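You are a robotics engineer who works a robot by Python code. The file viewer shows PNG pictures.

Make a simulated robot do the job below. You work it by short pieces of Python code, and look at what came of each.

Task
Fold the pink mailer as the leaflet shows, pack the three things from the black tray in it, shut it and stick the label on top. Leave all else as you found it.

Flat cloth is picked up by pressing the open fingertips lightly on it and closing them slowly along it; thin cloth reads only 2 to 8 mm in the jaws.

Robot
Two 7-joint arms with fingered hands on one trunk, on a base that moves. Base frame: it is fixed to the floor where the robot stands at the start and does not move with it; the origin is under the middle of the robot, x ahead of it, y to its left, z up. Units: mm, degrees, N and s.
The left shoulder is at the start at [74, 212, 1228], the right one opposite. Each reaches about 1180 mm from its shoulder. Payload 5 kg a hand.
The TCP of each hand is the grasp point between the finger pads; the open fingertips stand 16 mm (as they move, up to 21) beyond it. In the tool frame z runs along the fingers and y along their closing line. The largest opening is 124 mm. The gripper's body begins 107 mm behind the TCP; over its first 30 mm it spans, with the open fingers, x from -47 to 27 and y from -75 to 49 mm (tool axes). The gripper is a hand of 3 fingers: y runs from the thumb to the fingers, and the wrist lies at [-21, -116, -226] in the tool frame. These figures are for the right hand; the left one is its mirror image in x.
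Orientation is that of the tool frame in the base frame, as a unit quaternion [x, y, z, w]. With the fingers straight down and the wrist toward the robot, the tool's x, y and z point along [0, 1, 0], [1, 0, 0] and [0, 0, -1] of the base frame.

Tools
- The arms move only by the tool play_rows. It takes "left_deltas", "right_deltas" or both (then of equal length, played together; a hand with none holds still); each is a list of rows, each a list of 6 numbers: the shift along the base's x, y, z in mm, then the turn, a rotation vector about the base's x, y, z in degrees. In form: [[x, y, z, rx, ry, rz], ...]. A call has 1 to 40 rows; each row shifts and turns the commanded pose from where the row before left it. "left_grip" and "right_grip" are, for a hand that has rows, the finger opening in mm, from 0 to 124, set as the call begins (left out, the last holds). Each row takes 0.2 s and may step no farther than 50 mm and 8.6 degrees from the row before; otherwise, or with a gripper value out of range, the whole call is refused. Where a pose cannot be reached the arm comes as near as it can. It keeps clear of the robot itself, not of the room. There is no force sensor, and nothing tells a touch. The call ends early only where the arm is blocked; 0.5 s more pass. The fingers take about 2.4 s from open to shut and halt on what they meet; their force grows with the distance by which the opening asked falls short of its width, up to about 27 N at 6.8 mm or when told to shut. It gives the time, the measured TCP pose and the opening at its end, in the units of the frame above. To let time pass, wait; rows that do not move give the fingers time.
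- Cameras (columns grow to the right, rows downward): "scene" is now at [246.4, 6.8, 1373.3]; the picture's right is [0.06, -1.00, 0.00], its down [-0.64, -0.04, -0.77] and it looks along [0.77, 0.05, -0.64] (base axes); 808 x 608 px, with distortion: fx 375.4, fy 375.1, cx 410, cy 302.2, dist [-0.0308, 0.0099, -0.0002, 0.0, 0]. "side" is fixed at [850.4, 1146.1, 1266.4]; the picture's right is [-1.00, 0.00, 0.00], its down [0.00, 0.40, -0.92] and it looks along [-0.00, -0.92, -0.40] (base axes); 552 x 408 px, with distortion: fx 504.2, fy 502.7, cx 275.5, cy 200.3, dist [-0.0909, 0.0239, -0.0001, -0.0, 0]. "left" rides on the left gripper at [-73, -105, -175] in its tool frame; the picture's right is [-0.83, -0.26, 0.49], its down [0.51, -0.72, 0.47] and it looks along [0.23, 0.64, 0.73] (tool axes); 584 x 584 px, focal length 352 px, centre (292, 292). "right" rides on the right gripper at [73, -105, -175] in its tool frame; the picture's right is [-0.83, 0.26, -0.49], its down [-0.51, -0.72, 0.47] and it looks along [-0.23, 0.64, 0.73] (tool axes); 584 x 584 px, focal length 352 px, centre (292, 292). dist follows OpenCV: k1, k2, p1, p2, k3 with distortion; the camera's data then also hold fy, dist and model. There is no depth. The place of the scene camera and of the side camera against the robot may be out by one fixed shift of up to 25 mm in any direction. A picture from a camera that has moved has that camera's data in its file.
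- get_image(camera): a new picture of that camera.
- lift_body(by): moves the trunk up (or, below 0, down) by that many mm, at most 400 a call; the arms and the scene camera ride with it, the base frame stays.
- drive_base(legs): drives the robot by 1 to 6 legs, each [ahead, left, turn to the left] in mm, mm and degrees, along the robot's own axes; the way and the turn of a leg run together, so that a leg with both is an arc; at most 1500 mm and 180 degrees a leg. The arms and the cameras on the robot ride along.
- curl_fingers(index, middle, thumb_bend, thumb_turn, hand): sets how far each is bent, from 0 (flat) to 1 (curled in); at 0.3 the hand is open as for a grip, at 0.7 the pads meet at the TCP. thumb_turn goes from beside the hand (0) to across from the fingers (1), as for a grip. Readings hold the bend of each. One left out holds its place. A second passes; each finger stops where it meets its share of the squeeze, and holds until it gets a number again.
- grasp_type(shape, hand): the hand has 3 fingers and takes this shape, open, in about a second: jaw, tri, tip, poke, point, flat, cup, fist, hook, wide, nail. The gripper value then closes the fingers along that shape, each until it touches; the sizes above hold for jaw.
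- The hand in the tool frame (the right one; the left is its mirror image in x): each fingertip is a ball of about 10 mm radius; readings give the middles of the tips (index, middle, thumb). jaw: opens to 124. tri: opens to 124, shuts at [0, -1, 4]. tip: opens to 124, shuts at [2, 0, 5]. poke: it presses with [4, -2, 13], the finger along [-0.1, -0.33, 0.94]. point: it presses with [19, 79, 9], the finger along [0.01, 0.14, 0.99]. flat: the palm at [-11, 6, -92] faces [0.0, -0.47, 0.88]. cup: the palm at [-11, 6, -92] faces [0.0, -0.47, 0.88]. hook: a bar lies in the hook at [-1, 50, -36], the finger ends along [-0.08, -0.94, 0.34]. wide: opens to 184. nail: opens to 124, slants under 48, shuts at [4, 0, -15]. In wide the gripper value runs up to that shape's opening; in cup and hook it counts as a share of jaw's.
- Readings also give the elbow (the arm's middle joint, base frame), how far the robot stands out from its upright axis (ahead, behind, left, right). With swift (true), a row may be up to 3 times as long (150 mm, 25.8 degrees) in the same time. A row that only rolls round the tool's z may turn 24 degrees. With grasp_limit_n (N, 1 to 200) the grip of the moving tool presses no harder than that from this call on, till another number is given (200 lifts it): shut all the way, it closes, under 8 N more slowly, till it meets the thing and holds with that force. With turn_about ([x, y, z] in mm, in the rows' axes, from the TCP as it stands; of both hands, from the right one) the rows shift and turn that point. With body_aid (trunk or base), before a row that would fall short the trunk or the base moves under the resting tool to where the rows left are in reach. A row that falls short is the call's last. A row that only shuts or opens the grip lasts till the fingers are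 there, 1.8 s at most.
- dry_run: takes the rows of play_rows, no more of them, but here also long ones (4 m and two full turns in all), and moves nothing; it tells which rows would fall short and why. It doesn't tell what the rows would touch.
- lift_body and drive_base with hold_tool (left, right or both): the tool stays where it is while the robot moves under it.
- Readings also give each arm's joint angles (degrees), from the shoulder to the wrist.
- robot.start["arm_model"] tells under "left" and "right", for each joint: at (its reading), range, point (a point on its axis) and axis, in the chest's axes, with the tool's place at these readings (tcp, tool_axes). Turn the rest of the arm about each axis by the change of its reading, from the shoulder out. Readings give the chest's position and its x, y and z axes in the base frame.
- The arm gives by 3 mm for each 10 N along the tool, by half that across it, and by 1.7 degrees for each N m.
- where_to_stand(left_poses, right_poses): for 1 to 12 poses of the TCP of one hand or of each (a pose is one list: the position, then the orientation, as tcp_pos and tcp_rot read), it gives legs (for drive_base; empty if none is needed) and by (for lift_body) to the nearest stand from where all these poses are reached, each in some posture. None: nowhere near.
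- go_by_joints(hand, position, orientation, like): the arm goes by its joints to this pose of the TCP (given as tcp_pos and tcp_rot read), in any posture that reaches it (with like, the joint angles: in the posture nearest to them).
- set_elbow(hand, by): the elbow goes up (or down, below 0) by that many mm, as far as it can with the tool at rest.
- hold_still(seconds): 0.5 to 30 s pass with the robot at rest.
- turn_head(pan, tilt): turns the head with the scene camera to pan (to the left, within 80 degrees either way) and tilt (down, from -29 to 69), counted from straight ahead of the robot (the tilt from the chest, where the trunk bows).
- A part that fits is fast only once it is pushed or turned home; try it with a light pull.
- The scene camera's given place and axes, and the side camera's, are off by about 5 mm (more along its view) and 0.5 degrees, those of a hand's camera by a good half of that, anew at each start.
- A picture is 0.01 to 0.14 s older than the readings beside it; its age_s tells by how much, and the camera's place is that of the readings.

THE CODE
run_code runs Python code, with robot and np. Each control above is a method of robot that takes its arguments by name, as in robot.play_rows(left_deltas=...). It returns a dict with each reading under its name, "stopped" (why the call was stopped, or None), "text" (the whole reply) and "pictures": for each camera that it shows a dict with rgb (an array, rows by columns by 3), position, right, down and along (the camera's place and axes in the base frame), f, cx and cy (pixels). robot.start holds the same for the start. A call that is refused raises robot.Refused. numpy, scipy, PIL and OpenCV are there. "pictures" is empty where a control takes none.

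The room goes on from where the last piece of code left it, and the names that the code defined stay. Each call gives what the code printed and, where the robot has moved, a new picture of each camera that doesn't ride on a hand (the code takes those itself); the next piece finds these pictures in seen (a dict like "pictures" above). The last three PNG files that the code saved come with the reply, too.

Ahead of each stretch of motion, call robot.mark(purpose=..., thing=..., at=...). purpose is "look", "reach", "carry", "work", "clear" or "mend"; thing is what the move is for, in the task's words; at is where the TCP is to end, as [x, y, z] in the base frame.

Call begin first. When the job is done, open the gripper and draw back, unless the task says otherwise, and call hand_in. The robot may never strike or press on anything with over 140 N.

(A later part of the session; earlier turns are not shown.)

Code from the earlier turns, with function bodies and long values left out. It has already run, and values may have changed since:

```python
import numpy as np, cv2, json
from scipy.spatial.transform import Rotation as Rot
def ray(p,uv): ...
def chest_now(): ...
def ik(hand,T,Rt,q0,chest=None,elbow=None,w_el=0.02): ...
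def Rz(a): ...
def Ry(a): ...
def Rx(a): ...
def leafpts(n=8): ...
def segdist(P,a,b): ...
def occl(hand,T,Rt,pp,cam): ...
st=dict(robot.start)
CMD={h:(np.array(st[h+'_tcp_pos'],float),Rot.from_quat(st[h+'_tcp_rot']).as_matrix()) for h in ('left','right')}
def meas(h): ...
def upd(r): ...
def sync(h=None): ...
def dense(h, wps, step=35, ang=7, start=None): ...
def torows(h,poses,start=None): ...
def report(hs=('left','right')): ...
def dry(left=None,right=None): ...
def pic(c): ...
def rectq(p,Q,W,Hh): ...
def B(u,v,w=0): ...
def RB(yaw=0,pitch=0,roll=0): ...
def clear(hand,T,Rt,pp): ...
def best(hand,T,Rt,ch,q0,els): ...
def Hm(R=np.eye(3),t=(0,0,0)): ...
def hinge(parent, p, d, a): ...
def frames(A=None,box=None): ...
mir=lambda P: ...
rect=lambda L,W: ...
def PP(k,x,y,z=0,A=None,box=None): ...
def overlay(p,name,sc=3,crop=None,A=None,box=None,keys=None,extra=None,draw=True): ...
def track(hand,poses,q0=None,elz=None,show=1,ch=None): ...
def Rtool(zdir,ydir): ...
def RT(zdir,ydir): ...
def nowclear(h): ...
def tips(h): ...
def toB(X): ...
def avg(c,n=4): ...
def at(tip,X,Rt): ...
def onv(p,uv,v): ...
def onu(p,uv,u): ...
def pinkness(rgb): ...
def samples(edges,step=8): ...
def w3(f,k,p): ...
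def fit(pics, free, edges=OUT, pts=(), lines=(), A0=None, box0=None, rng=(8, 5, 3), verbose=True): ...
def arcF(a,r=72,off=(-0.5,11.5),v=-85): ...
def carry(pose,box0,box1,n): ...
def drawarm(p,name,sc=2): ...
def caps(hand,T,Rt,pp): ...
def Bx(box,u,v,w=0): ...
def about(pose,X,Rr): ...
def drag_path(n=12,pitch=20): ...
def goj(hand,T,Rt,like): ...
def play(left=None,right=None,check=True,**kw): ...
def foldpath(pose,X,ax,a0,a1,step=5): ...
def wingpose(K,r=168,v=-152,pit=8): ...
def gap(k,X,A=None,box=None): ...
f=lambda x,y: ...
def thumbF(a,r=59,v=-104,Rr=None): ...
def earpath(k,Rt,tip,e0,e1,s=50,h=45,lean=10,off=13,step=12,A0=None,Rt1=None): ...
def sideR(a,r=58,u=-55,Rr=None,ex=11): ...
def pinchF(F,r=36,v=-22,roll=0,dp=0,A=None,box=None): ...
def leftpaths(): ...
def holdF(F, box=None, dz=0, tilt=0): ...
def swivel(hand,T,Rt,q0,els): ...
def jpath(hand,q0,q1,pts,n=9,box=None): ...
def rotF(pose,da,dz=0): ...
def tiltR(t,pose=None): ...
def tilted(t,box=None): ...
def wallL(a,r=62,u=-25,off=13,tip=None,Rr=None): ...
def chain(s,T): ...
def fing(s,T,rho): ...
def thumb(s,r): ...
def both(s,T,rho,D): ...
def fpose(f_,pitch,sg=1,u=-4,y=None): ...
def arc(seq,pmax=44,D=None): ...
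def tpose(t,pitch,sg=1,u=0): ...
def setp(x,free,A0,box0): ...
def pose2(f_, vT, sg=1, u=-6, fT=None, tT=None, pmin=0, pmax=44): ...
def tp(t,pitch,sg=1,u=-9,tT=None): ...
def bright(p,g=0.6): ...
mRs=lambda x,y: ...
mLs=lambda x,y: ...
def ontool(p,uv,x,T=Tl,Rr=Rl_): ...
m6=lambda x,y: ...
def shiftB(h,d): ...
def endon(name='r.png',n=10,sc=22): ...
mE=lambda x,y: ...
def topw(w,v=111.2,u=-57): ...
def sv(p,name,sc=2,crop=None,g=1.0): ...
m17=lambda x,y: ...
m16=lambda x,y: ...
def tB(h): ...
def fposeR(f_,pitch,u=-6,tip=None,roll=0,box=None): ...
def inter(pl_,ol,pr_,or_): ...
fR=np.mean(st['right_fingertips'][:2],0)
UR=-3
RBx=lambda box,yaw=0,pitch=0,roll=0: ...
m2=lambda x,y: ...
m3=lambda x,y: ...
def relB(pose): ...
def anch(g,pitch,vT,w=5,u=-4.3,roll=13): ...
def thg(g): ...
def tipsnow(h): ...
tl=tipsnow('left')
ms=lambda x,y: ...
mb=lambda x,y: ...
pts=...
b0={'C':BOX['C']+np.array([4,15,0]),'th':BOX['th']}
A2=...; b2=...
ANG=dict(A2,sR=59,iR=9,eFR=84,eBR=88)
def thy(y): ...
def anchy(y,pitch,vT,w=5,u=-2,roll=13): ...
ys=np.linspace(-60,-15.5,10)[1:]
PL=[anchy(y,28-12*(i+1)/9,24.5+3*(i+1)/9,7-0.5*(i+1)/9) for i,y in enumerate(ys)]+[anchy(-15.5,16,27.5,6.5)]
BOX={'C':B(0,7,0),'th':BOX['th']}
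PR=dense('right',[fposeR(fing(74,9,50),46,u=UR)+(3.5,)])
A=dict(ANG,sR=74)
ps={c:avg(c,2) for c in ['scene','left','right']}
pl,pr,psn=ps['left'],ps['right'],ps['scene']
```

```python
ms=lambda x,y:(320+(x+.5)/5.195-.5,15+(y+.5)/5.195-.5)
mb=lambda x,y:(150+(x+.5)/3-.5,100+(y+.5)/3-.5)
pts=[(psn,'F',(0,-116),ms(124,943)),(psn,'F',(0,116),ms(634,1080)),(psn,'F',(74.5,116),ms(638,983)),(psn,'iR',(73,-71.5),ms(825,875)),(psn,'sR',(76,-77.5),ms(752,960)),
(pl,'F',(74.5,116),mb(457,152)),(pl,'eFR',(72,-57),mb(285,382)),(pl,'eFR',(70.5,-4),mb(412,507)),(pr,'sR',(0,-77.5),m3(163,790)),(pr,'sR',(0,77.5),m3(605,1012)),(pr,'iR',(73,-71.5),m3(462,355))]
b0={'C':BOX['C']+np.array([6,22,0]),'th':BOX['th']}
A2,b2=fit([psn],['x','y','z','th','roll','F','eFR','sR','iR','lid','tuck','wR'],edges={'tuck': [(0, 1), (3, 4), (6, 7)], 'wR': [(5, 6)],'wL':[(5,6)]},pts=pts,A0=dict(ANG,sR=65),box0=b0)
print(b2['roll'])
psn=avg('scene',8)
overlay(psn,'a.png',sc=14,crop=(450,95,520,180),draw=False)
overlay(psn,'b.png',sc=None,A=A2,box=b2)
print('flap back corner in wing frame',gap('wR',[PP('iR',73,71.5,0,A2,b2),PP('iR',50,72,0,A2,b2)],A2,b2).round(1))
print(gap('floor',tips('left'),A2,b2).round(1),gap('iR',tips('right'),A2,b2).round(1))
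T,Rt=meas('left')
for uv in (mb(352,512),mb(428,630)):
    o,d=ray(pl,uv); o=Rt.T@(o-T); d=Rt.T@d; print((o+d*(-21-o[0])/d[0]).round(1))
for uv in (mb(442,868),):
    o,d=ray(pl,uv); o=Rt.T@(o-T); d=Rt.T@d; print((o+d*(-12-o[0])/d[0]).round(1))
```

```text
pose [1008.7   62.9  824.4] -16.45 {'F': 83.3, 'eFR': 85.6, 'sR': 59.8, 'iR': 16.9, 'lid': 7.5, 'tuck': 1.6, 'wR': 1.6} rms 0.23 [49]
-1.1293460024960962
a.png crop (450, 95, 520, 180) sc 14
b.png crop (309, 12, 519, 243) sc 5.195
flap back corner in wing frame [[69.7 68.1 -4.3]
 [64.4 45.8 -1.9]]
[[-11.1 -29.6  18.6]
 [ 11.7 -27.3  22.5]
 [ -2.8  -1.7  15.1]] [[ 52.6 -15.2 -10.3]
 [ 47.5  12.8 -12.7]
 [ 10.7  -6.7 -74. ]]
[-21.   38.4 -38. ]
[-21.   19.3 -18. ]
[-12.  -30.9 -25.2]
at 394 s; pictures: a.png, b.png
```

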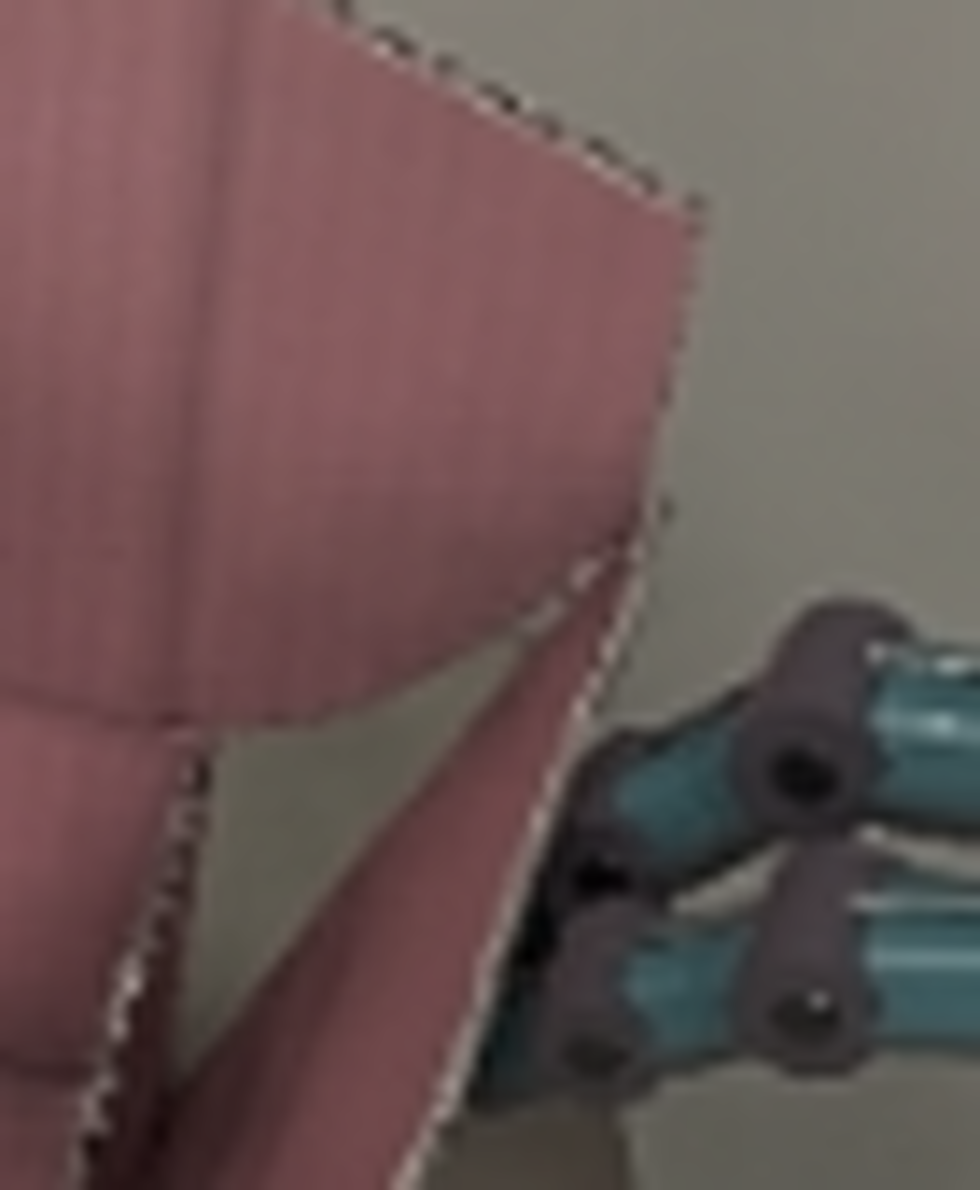

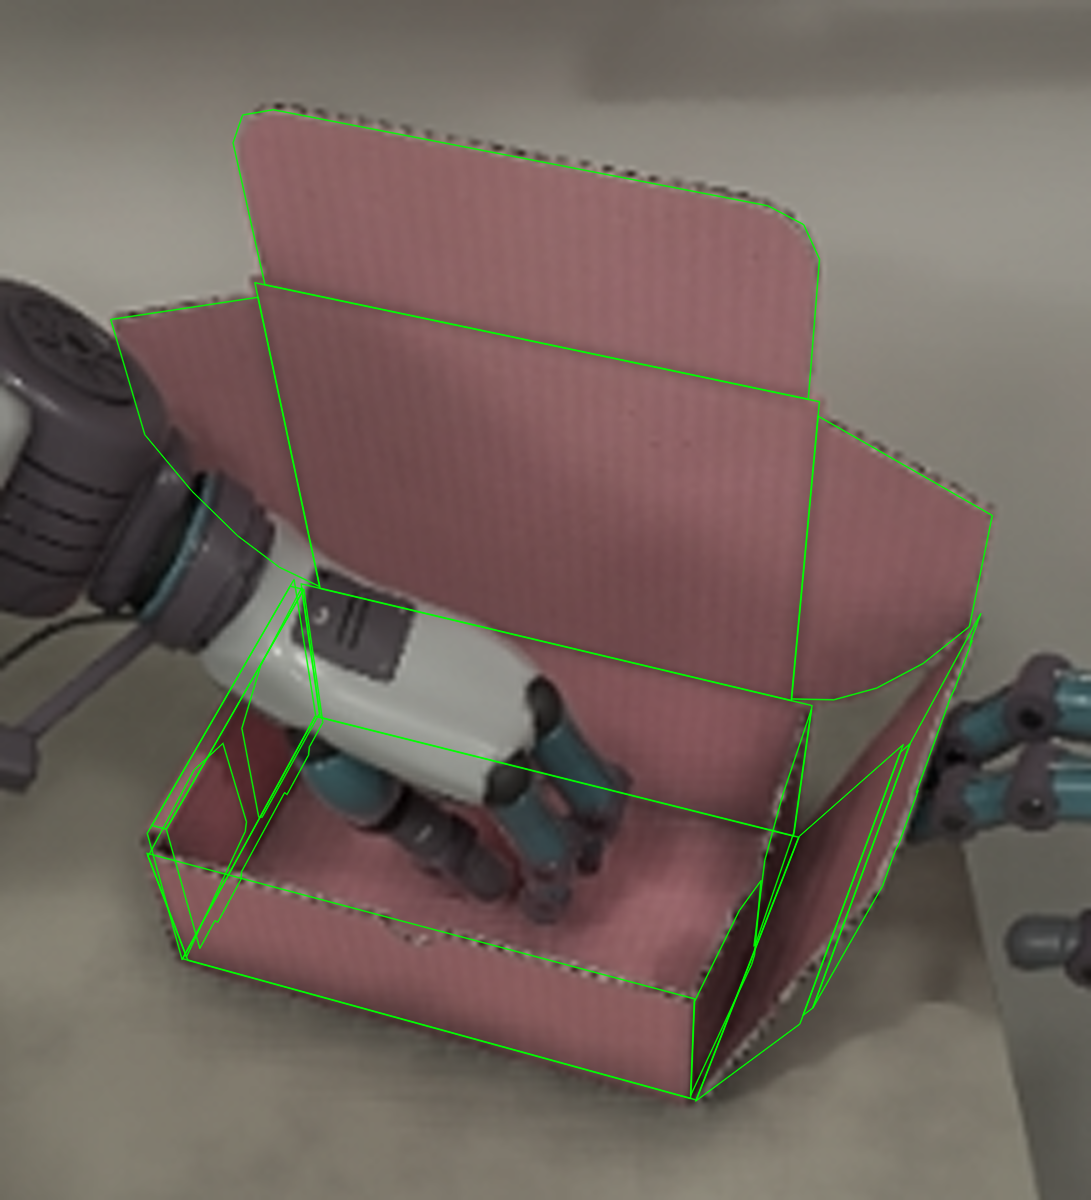

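```python
BOX={'C':np.array([b2['C'][0],b2['C'][1],823.]),'th':b2['th']}; ANG=dict(A2,sR=60,iR=12)
print(relB(CMD['left']),relB(CMD['right']))
def fg(g): return np.array([3.5,10+g*.495,4.8])
def anchF(g,pitch,vF,w=5.5,u=2.5,roll=0): return at(fg(g),B(u,vF,w),RB(-90,pitch,roll))
Lend=anchF(10,-3,-29)
print(relB(Lend))
PLm=dense('left',[Lend],ang=4)
PR=dense('right',[(shiftB('right',[0,-9,-5]))+(5,)])
PL=[CMD['left']]+PLm
o=track('left',PLm,show=5)
robot.mark(purpose='mend',thing='lid of the pink mailer, out of the side wall\'s way',at=[float(x) for x in PL[-1][0]])
r=play(left=PL,right=PR)
print(tB('left'),tB('right'),nowclear('left'))
psn=avg('scene',4); psd=avg('side',2)
overlay(psn,'a.png',sc=None)
overlay(psd,'b.png',sc=None)
```

```text
(array([ -2.3, -13.6,  14.6]), array([-89.8, -16. ,  13. ])) (array([  -5.3, -223.1,   85.6]), array([ 90.2, -46. ,   0. ]))
(array([ -1. , -14.3,  11.1]), array([-90.,   3.,   0.]))
0 [1003.   50.  837.] [  89.   27. -123.   68.  -13.   42.   62.] 0.0 [ 734.  420. 1291.] {}
5 [1004.   49.  834.] [  95.   18. -130.   64.  -28.   46.   85.] 0.0 [ 763.  352. 1327.] {'shelf': (117, 'bulb')}
left tcp [1001.6   48.1  839.8] err [-2.1 -1.4  5.7] [-0.7  0.2  0.1] grip 9.7 elbow [765.8, 348.5, 1341.7] q [96.8, 16.9, -133.7, 65.3, -22.1, 45.0, 82.0]
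right tcp [ 939.  -156.1  903.2] err [ 1.2  2.1 -0.4] [ 0.3 -0.1 -0. ] grip 62.4 elbow [462.3, -489.4, 1034.7] q [27.5, 40.7, -27.6, 82.9, 129.3, -57.6, -90.9]
[[-10.8 -28.9  11.3]
 [ 13.4 -31.3  11. ]
 [ -2.7   0.2  13.7]] [[ -13.1 -183.2  121.6]
 [  15.1 -185.2  116.9]
 [  -4.9 -238.4   67.6]] {'shelf': (110, 'bulb')}
a.png crop (311, 13, 521, 244) sc 5.195
b.png crop (113, 41, 278, 240) sc 6.03
at 396 s; pictures: scene, side, a.png, b.png
```

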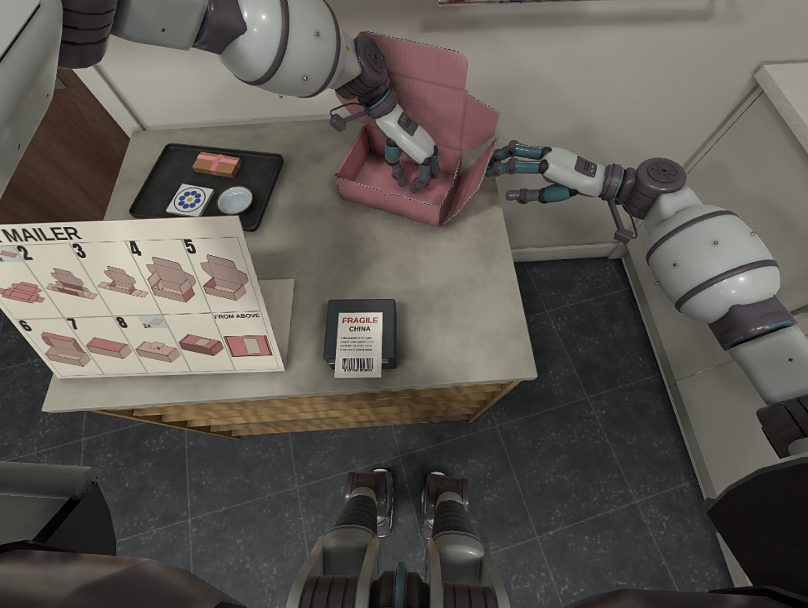

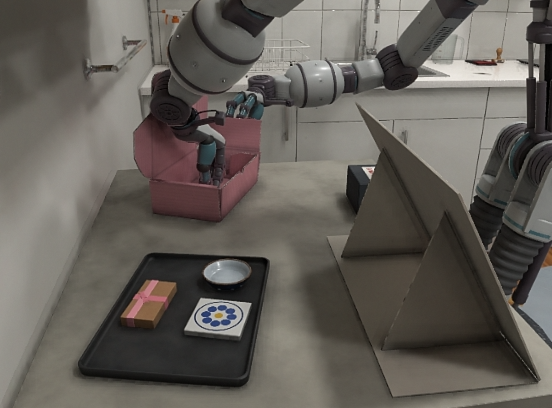

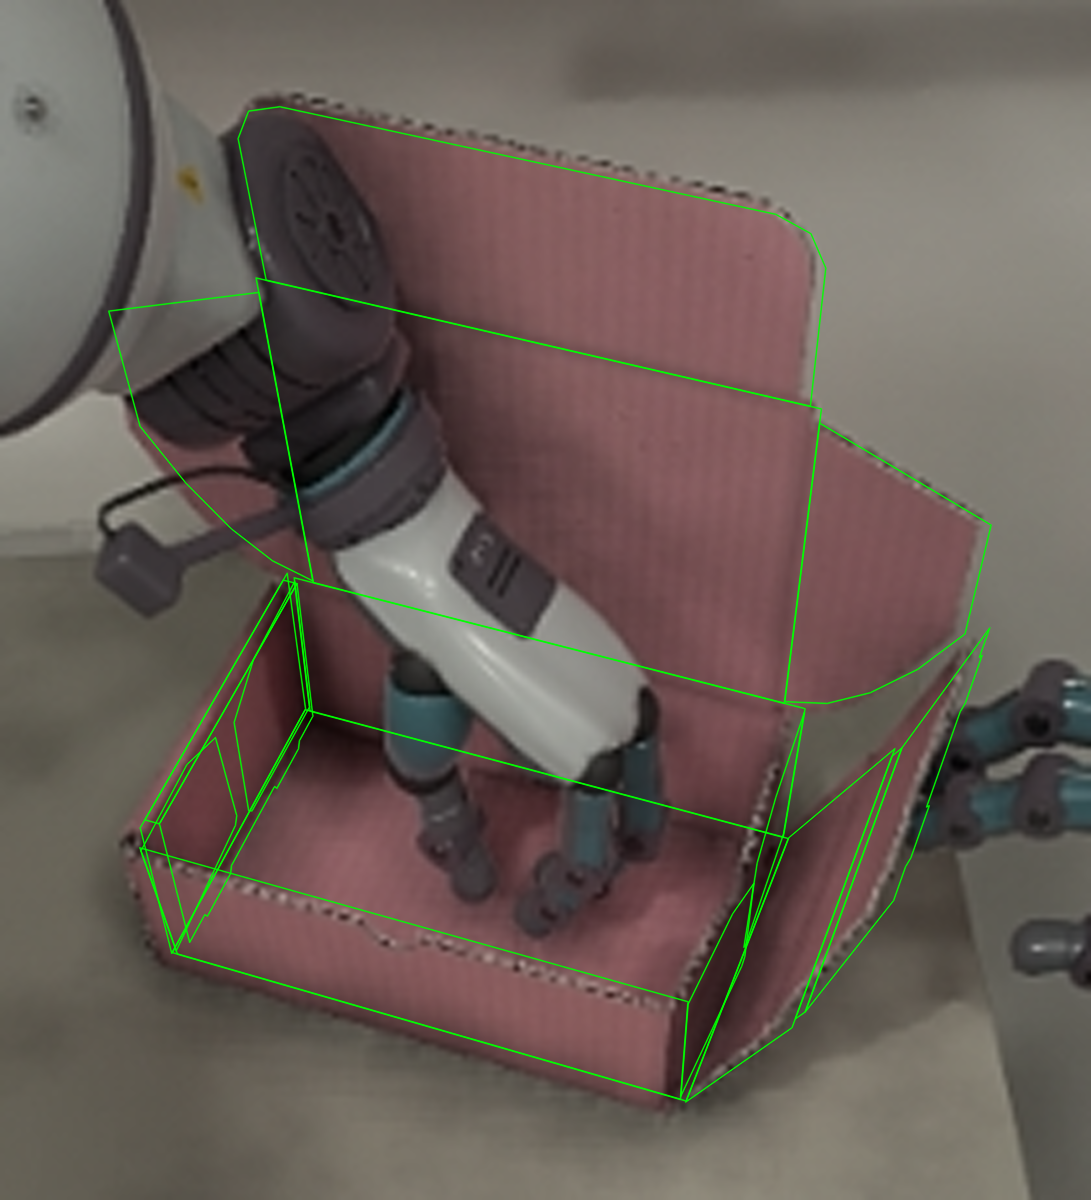

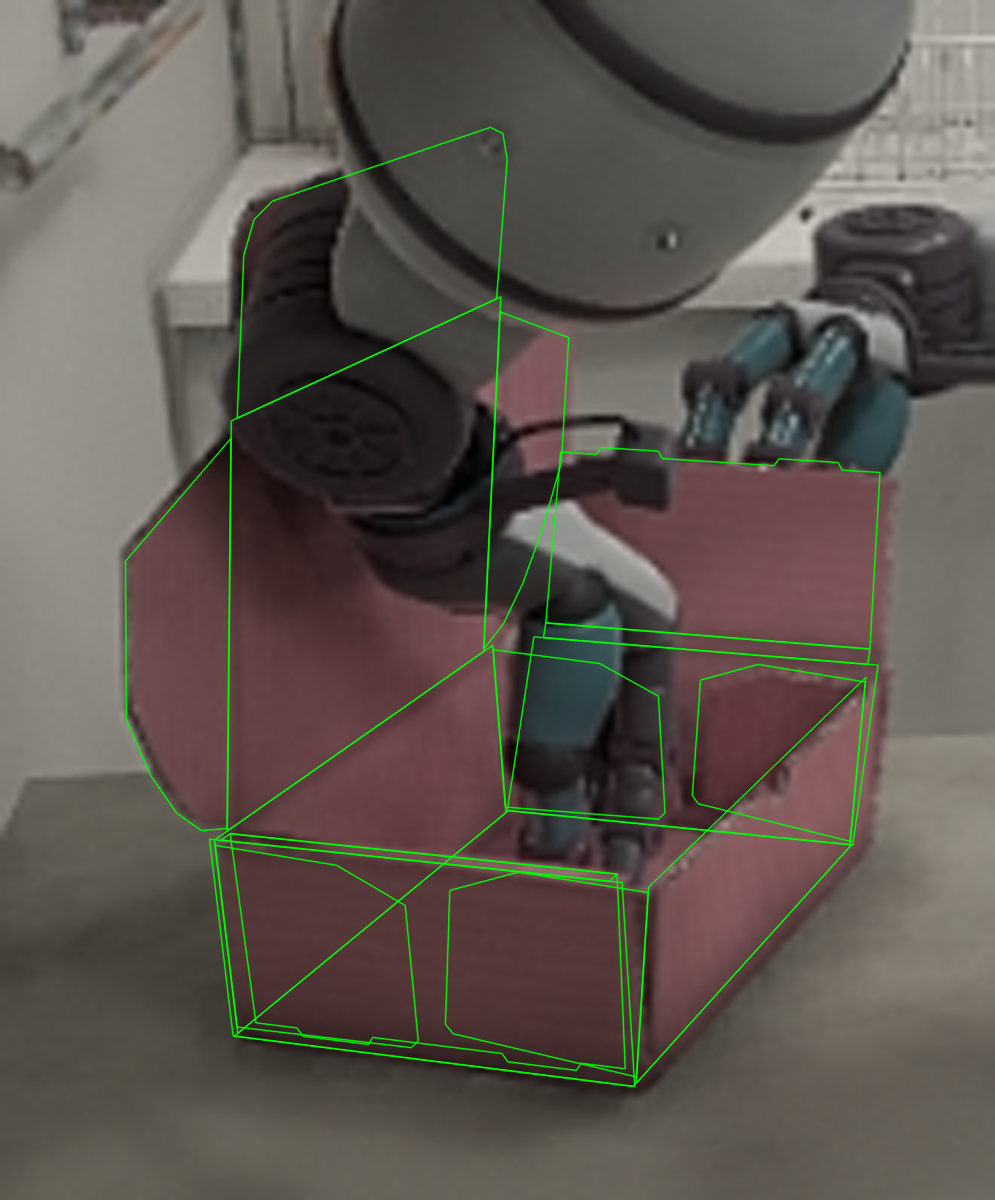

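```python
pr=avg('right',3); pl=avg('left',3)
ms=lambda x,y:(311+(x+.5)/5.195-.5,13+(y+.5)/5.195-.5)
pts=[(psn,'F',(0,-116),ms(160,957)),(psn,'F',(0,116),ms(666,1110)),(psn,'F',(74.5,116),ms(670,1010)),(psn,'K',(74.5,-116),ms(790,712))]
A2,b2=fit([psn,psd,pl],['x','y','th','F','lid','tuck','wR','wL'],edges={'tuck': [(0, 1), (3, 4), (6, 7)], 'wR': [(1,2),(2,3),(3,4),(5, 6)],'wL':[(2,3),(3,4),(4,5),(5,6)]},pts=pts,A0=ANG,box0=BOX)
overlay(bright(pl),'b.png',sc=2,crop=(0,0,584,584),A=A2,box=b2)
overlay(bright(pr),'c.png',sc=3,crop=(100,100,484,484),A=A2,box=b2,keys=['sR','tR','iR','F','wR','lid','tuck'])
overlay(psn,'a.png',sc=None,A=A2,box=b2)
print('flap back corner in wing frame',gap('wR',[PP('iR',73,71.5,0,A2,b2),PP('iR',50,72,0,A2,b2)],A2,b2).round(1))
```

```text
pose [1004.   69.  823.] -16.96 {'F': 84.0, 'lid': 4.9, 'tuck': 2.6, 'wR': 0.2, 'wL': 2.7} rms 0.26 [44, 23, 5]
b.png crop (0, 0, 584, 584) sc 2
c.png crop (100, 100, 484, 484) sc 3
a.png crop (309, 11, 519, 246) sc 5.106
flap back corner in wing frame [[75.3 66.6  0.4]
 [68.2 44.8  1.7]]
at 396 s; pictures: b.png, c.png, a.png
```

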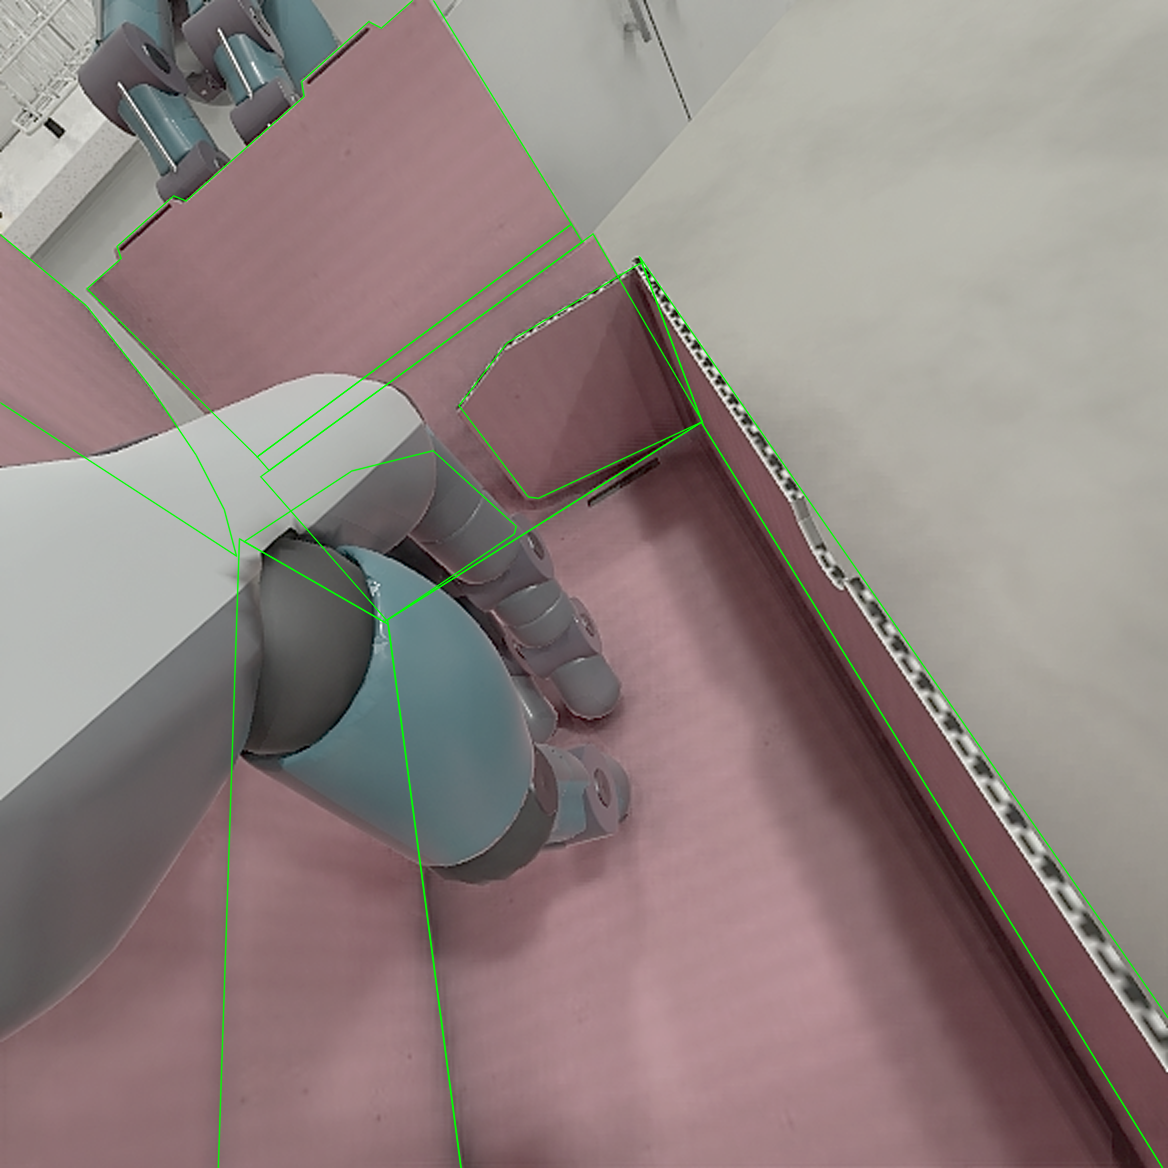

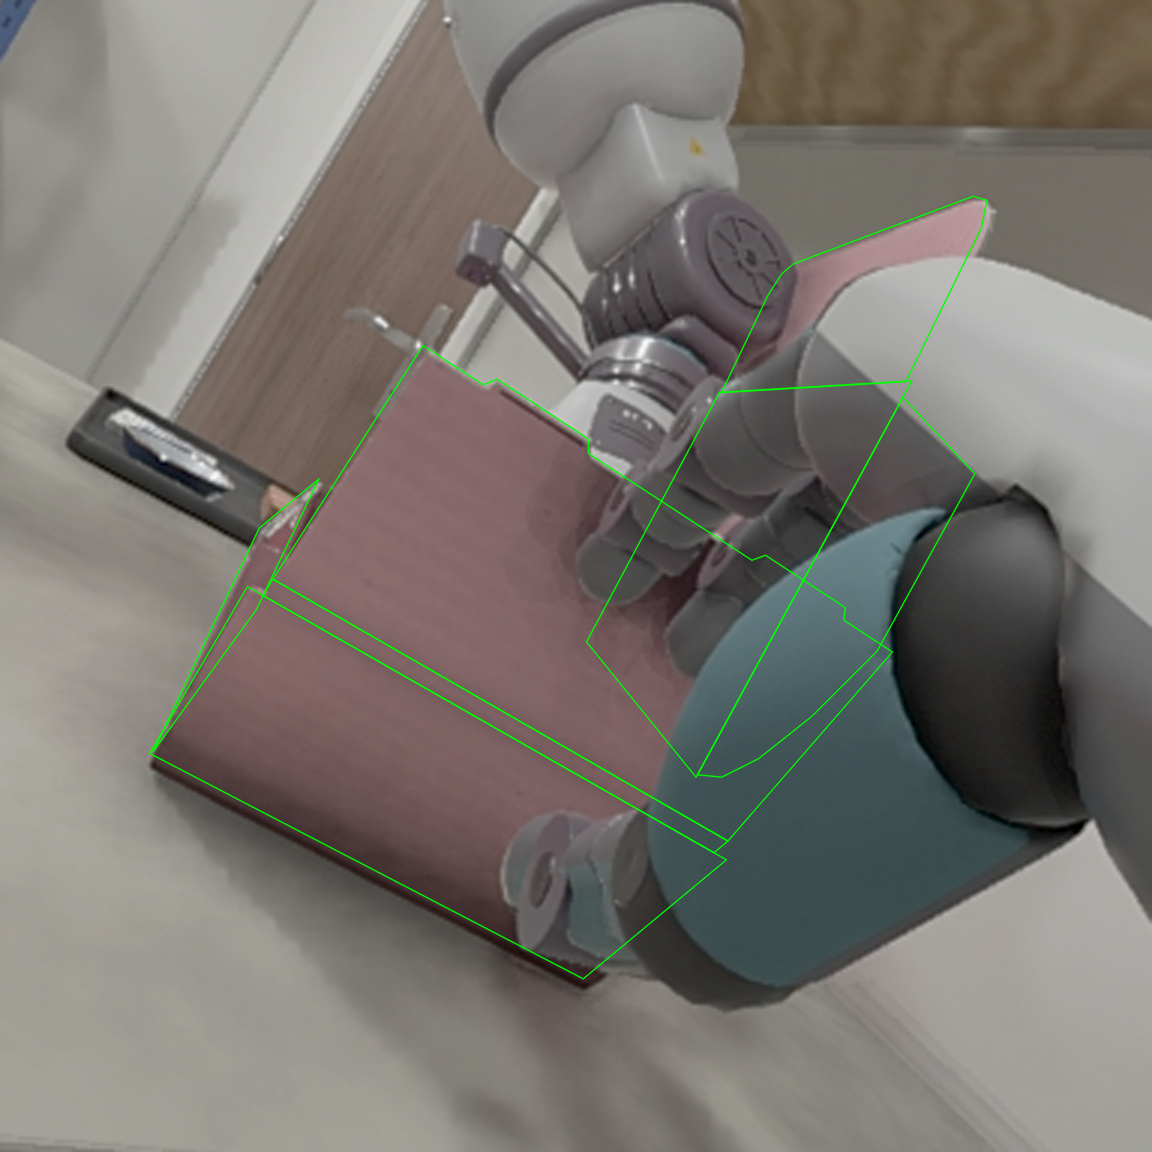

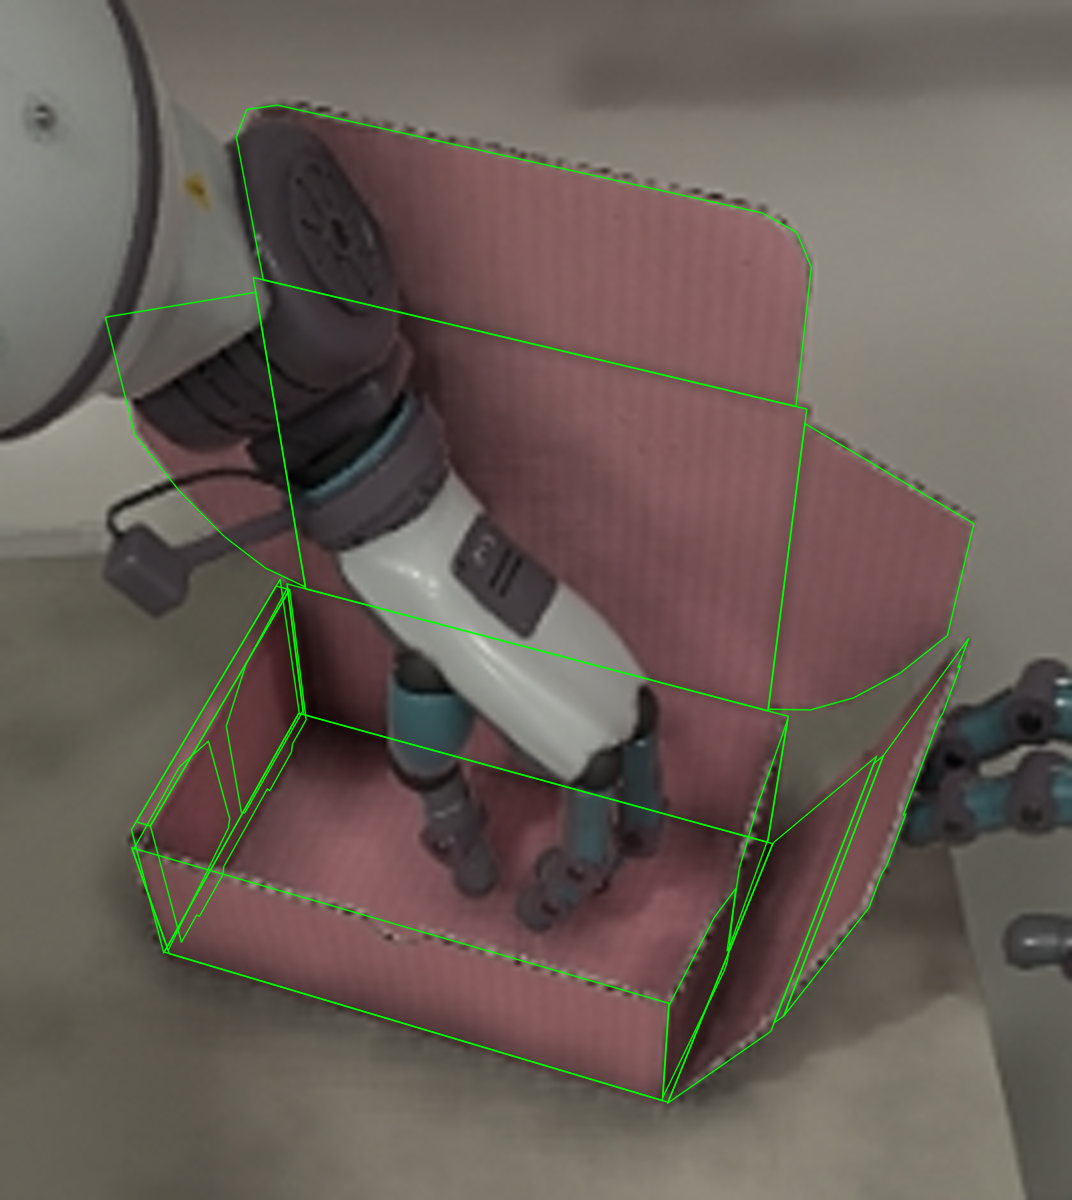

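```python
BOX={'C':b2['C'],'th':b2['th']}; ANG=A2
print(relB(CMD['left']),relB(CMD['right']),tB('right'),gap('iR',tips('right')).round(1))
Xf=CMD['left'][0]+CMD['left'][1]@fg(10)
ax=CMD['left'][1][:,1]
rl=lambda a: about(CMD['left'],Xf,Rot.from_rotvec(ax*np.radians(a)).as_matrix())
print(relB(rl(-4.5)))
PL=[rl(-2.2),rl(-4.5)]
UR=float((Rz(-BOX['th'])@(CMD['right'][0]+CMD['right'][1]@fR-BOX['C']))[0]); print('UR',UR)
PR=[CMD['right']]*2+[fposeR(fing(s,12,rho),p,u=UR) for s,rho,p in [(63,53,46),(67,52.5,46),(71,52,45.5),(76,51,45),(81,50,44.5),(86,49,44)]]
robot.mark(purpose='work',thing='right side wall of the pink mailer',at=[float(x) for x in PR[-1][0]])
r=play(left=PL,right=PR)
print(tB('left'),tB('right'),nowclear('left'))
A=dict(ANG,sR=86,iR=12,eFR=89,eBR=90,lid=-1)
ps={c:avg(c,3) for c in ['scene','left','right']}
pl,pr,psn=ps['left'],ps['right'],ps['scene']
overlay(psn,'a.png',sc=None,A=A)
overlay(bright(pl),'b.png',sc=2,crop=(0,0,584,584),A=A)
overlay(bright(pr),'c.png',sc=3,crop=(100,100,484,484),A=A,keys=['sR','tR','iR','F'])
```

```text
(array([  5.4, -18.8,  11.1]), array([-89.5,   3. ,  -0. ])) (array([   3. , -236.6,   80.6]), array([ 90.7, -46. ,   0. ])) [[  -5.2 -187.8  121.6]
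 [  23.  -189.5  116.9]
 [   3.5 -242.9   67.6]] [[ 56.3  -5.2 -11.2]
 [ 52.5  23.  -14.3]
 [ 22.    3.5 -80.3]]
(array([  5.7, -18.8,  11.3]), array([-89.5,   3. ,  -4.5]))
UR 6.040165353349105
left tcp [1002.2   47.8  838.8] err [-1.8 -1.6  4.5] [-0.6 -0.3 -0.1] grip 9.7 elbow [770.5, 335.5, 1324.5] q [94.5, 16.0, -130.6, 60.9, -25.5, 51.1, 85.7]
right tcp [955.5 -97.8 914.4] err [-0.   0.5 -0.1] [ 0.1 -0.1 -0.3] grip 62.0 elbow [488.2, -474.1, 1034.2] q [31.3, 38.4, -32.4, 85.7, 123.7, -51.1, -84.5]
[[ -5.1 -36.8  10.9]
 [ 20.3 -34.1  10.8]
 [  4.   -5.2  11.9]] [[  -5.8 -125.5  130.5]
 [  22.6 -127.9  126.4]
 [   2.1 -182.8   79.1]] {'shelf': (110, 'bulb')}
a.png crop (311, 3, 520, 246) sc 4.938
b.png crop (0, 0, 584, 584) sc 2
c.png crop (100, 100, 484, 484) sc 3
at 398 s; pictures: scene, side, a.png, b.png, c.png
```

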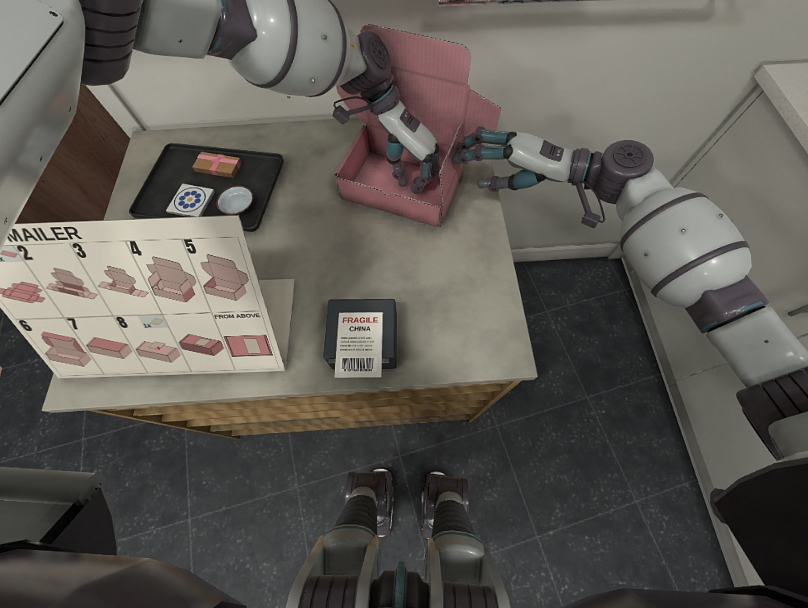

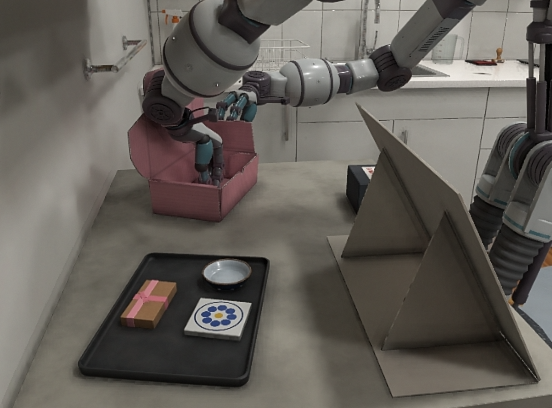

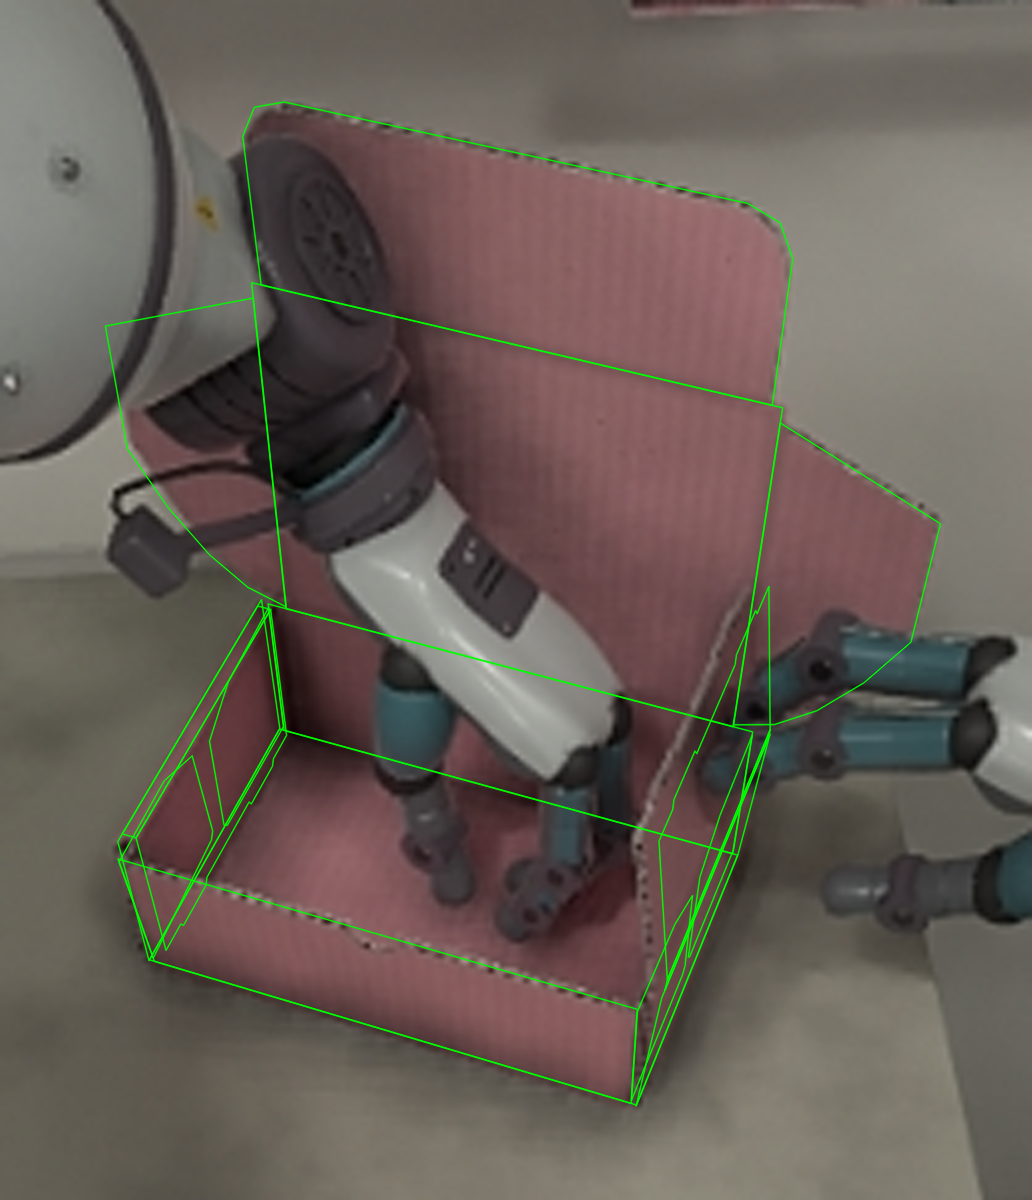

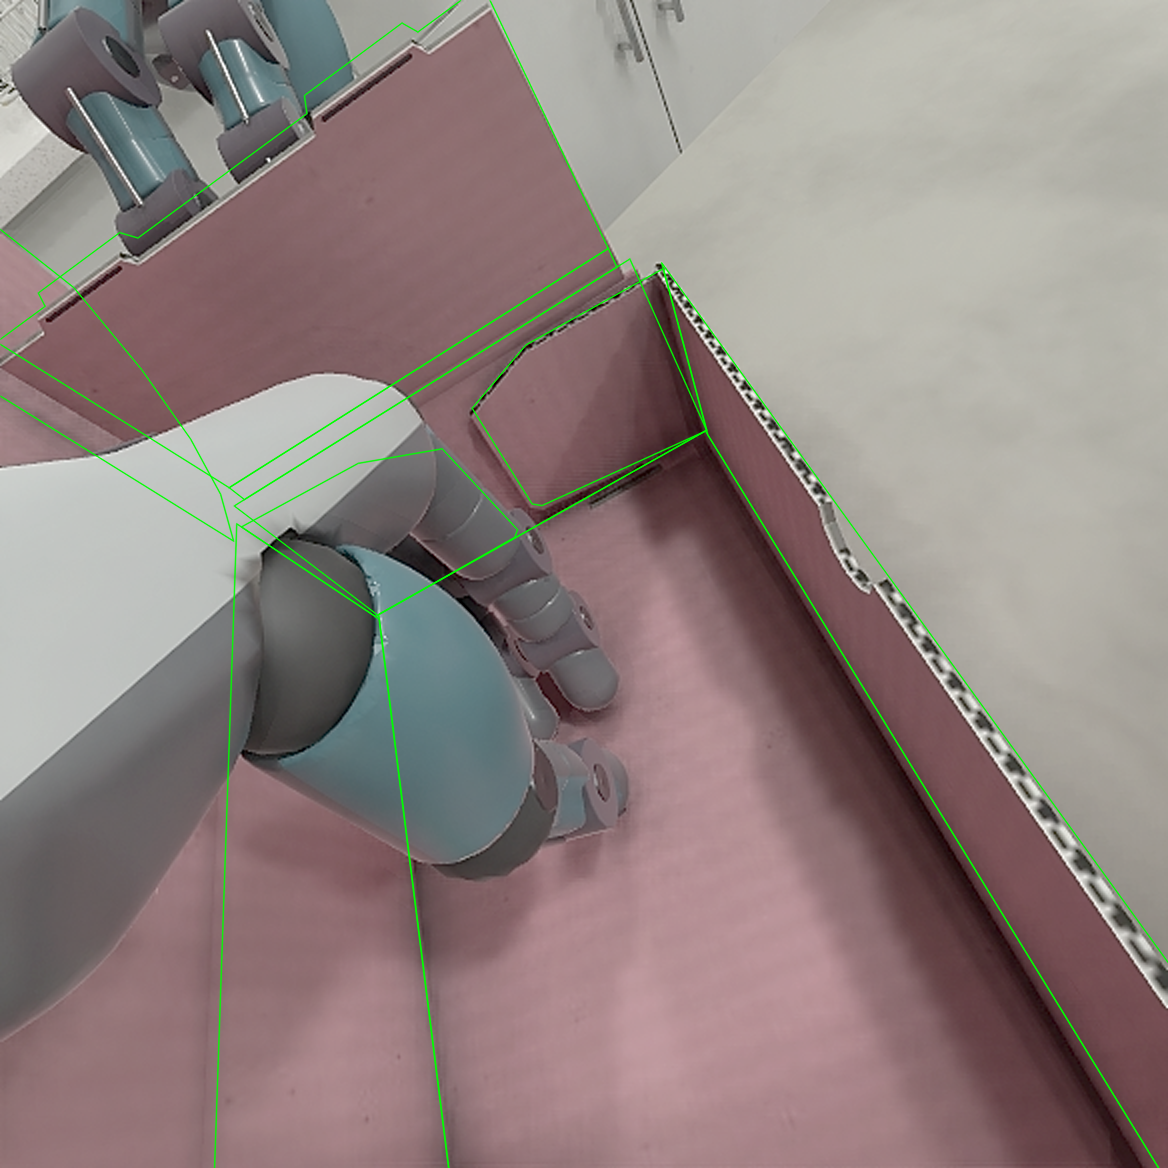

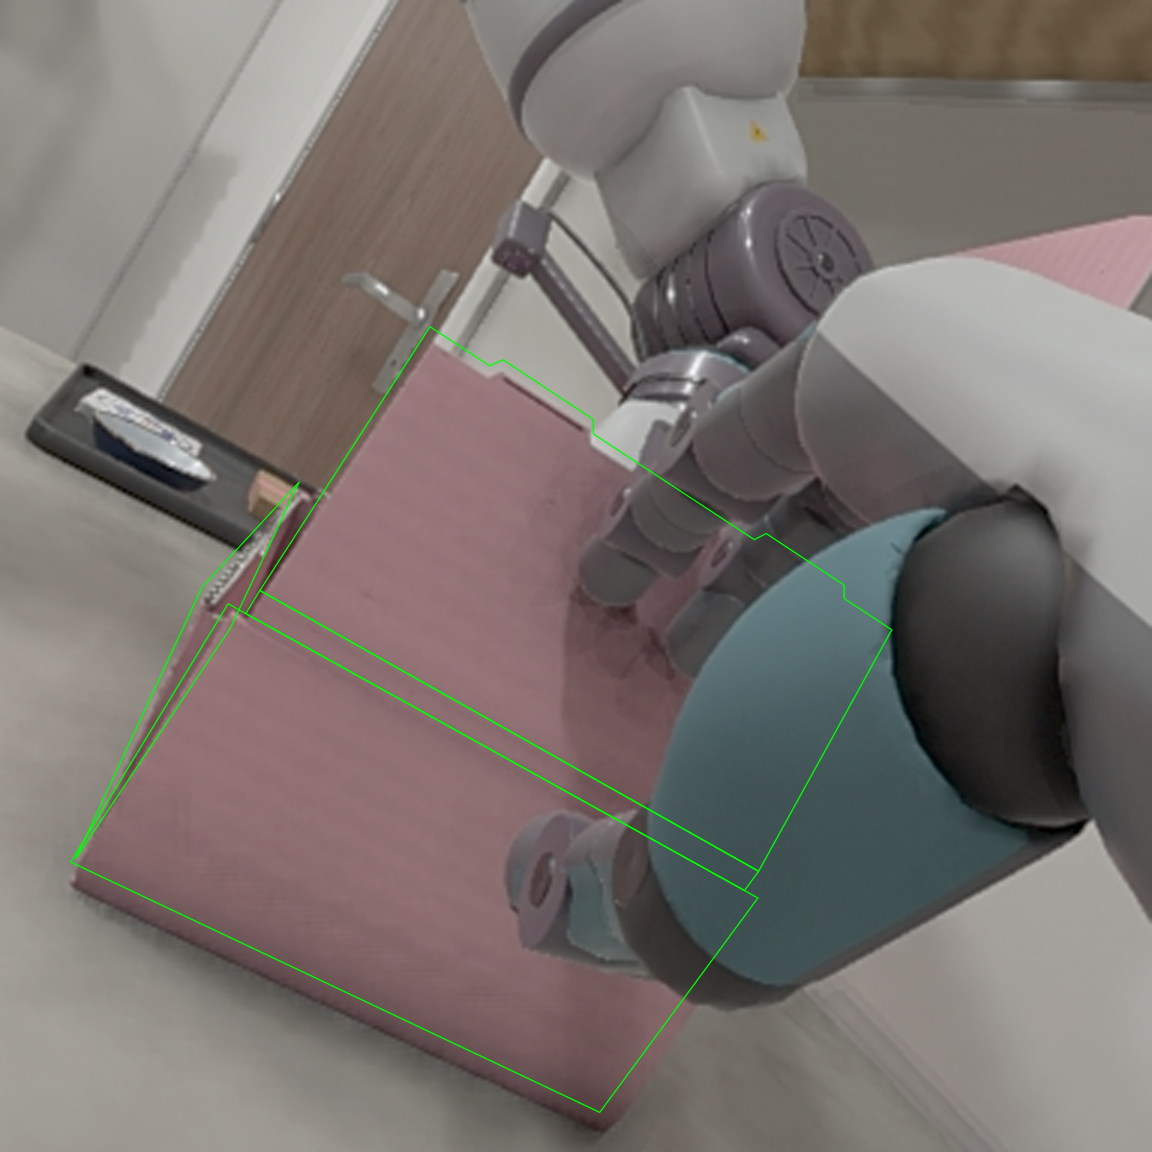

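```python
c=Rz(-BOX['th'])@(CMD['left'][0]+CMD['left'][1]@fg(10)-BOX['C']); print(c)
PL=[at(fg(g),B(c[0],c[1],c[2]),RB(-89.5,-3+(g-10)/70*1.5,-4.5)) for g in np.linspace(10,80,8)[1:]]
Tt=Rz(-BOX['th'])@(PL[-1][0]+PL[-1][1]@thg(80)-BOX['C']); print(Tt)
PL+=[PL[-1]]+[at(thg(80),B(Tt[0],Tt[1],w),RB(-89.5,p,-4.5)) for p,w in [(1,6),(4,5.5),(7,5.5)]]
robot.mark(purpose='work',thing='floor of the pink mailer, to hold it down',at=[float(x) for x in PL[-1][0]])
r=play(left=PL,lg=80)
print(tB('left'),nowclear('left'))
r=upd(robot.curl_fingers(hand='left',index=.76,middle=.76))
print(tB('left'),st['left_bend']); report()
ps={c:avg(c,3) for c in ['scene','left','right']}
pl,pr,psn=ps['left'],ps['right'],ps['scene']
A=dict(ANG,sR=84,tR=10,iR=12,eFR=89,eBR=90,lid=0)
overlay(psn,'a.png',sc=None,A=A)
overlay(bright(pl),'b.png',sc=2,crop=(0,0,584,584),A=A)
overlay(bright(pr),'c.png',sc=3,crop=(100,100,484,484),A=A,keys=['sR','tR','iR','F'])
```

```text
[  9.  -33.4   5.5]
[ 4.7 66.2  9.4]
left tcp [1011.4   84.7  844. ] err [-2.7  1.1  5.7] [ 1.  -0.6 -0. ] grip 81.0 elbow [753.0, 378.0, 1284.0] q [89.1, 21.1, -121.6, 55.5, -24.9, 59.5, 78.9]
[[ -5.4 -33.1  21.9]
 [ 18.3 -36.4  20.9]
 [  2.1  64.9  11.6]] {}
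[[-6.2 17.9 25.1]
 [17.9 11.9 25.1]
 [ 1.9 64.6 11.3]] [0.74, 0.73, 0.51, 1.0]
left tcp [1011.3   84.5  843.7] err [-2.8  0.9  5.4] [ 1.  -0.7  0.1] grip 35.1 elbow [753.0, 378.0, 1284.0] q [89.1, 21.1, -121.6, 55.5, -25.0, 59.4, 78.9]
right tcp [955.6 -98.2 914.1] err [ 0.1  0.1 -0.4] [ 0.1 -0.1 -0.3] grip 65.3 elbow [488.2, -474.1, 1034.2] q [31.2, 38.4, -32.4, 85.7, 123.7, -51.1, -84.5]
a.png crop (311, 4, 520, 246) sc 4.959
b.png crop (0, 0, 584, 584) sc 2
c.png crop (100, 100, 484, 484) sc 3
at 402 s; pictures: scene, side, a.png, b.png, c.png
```

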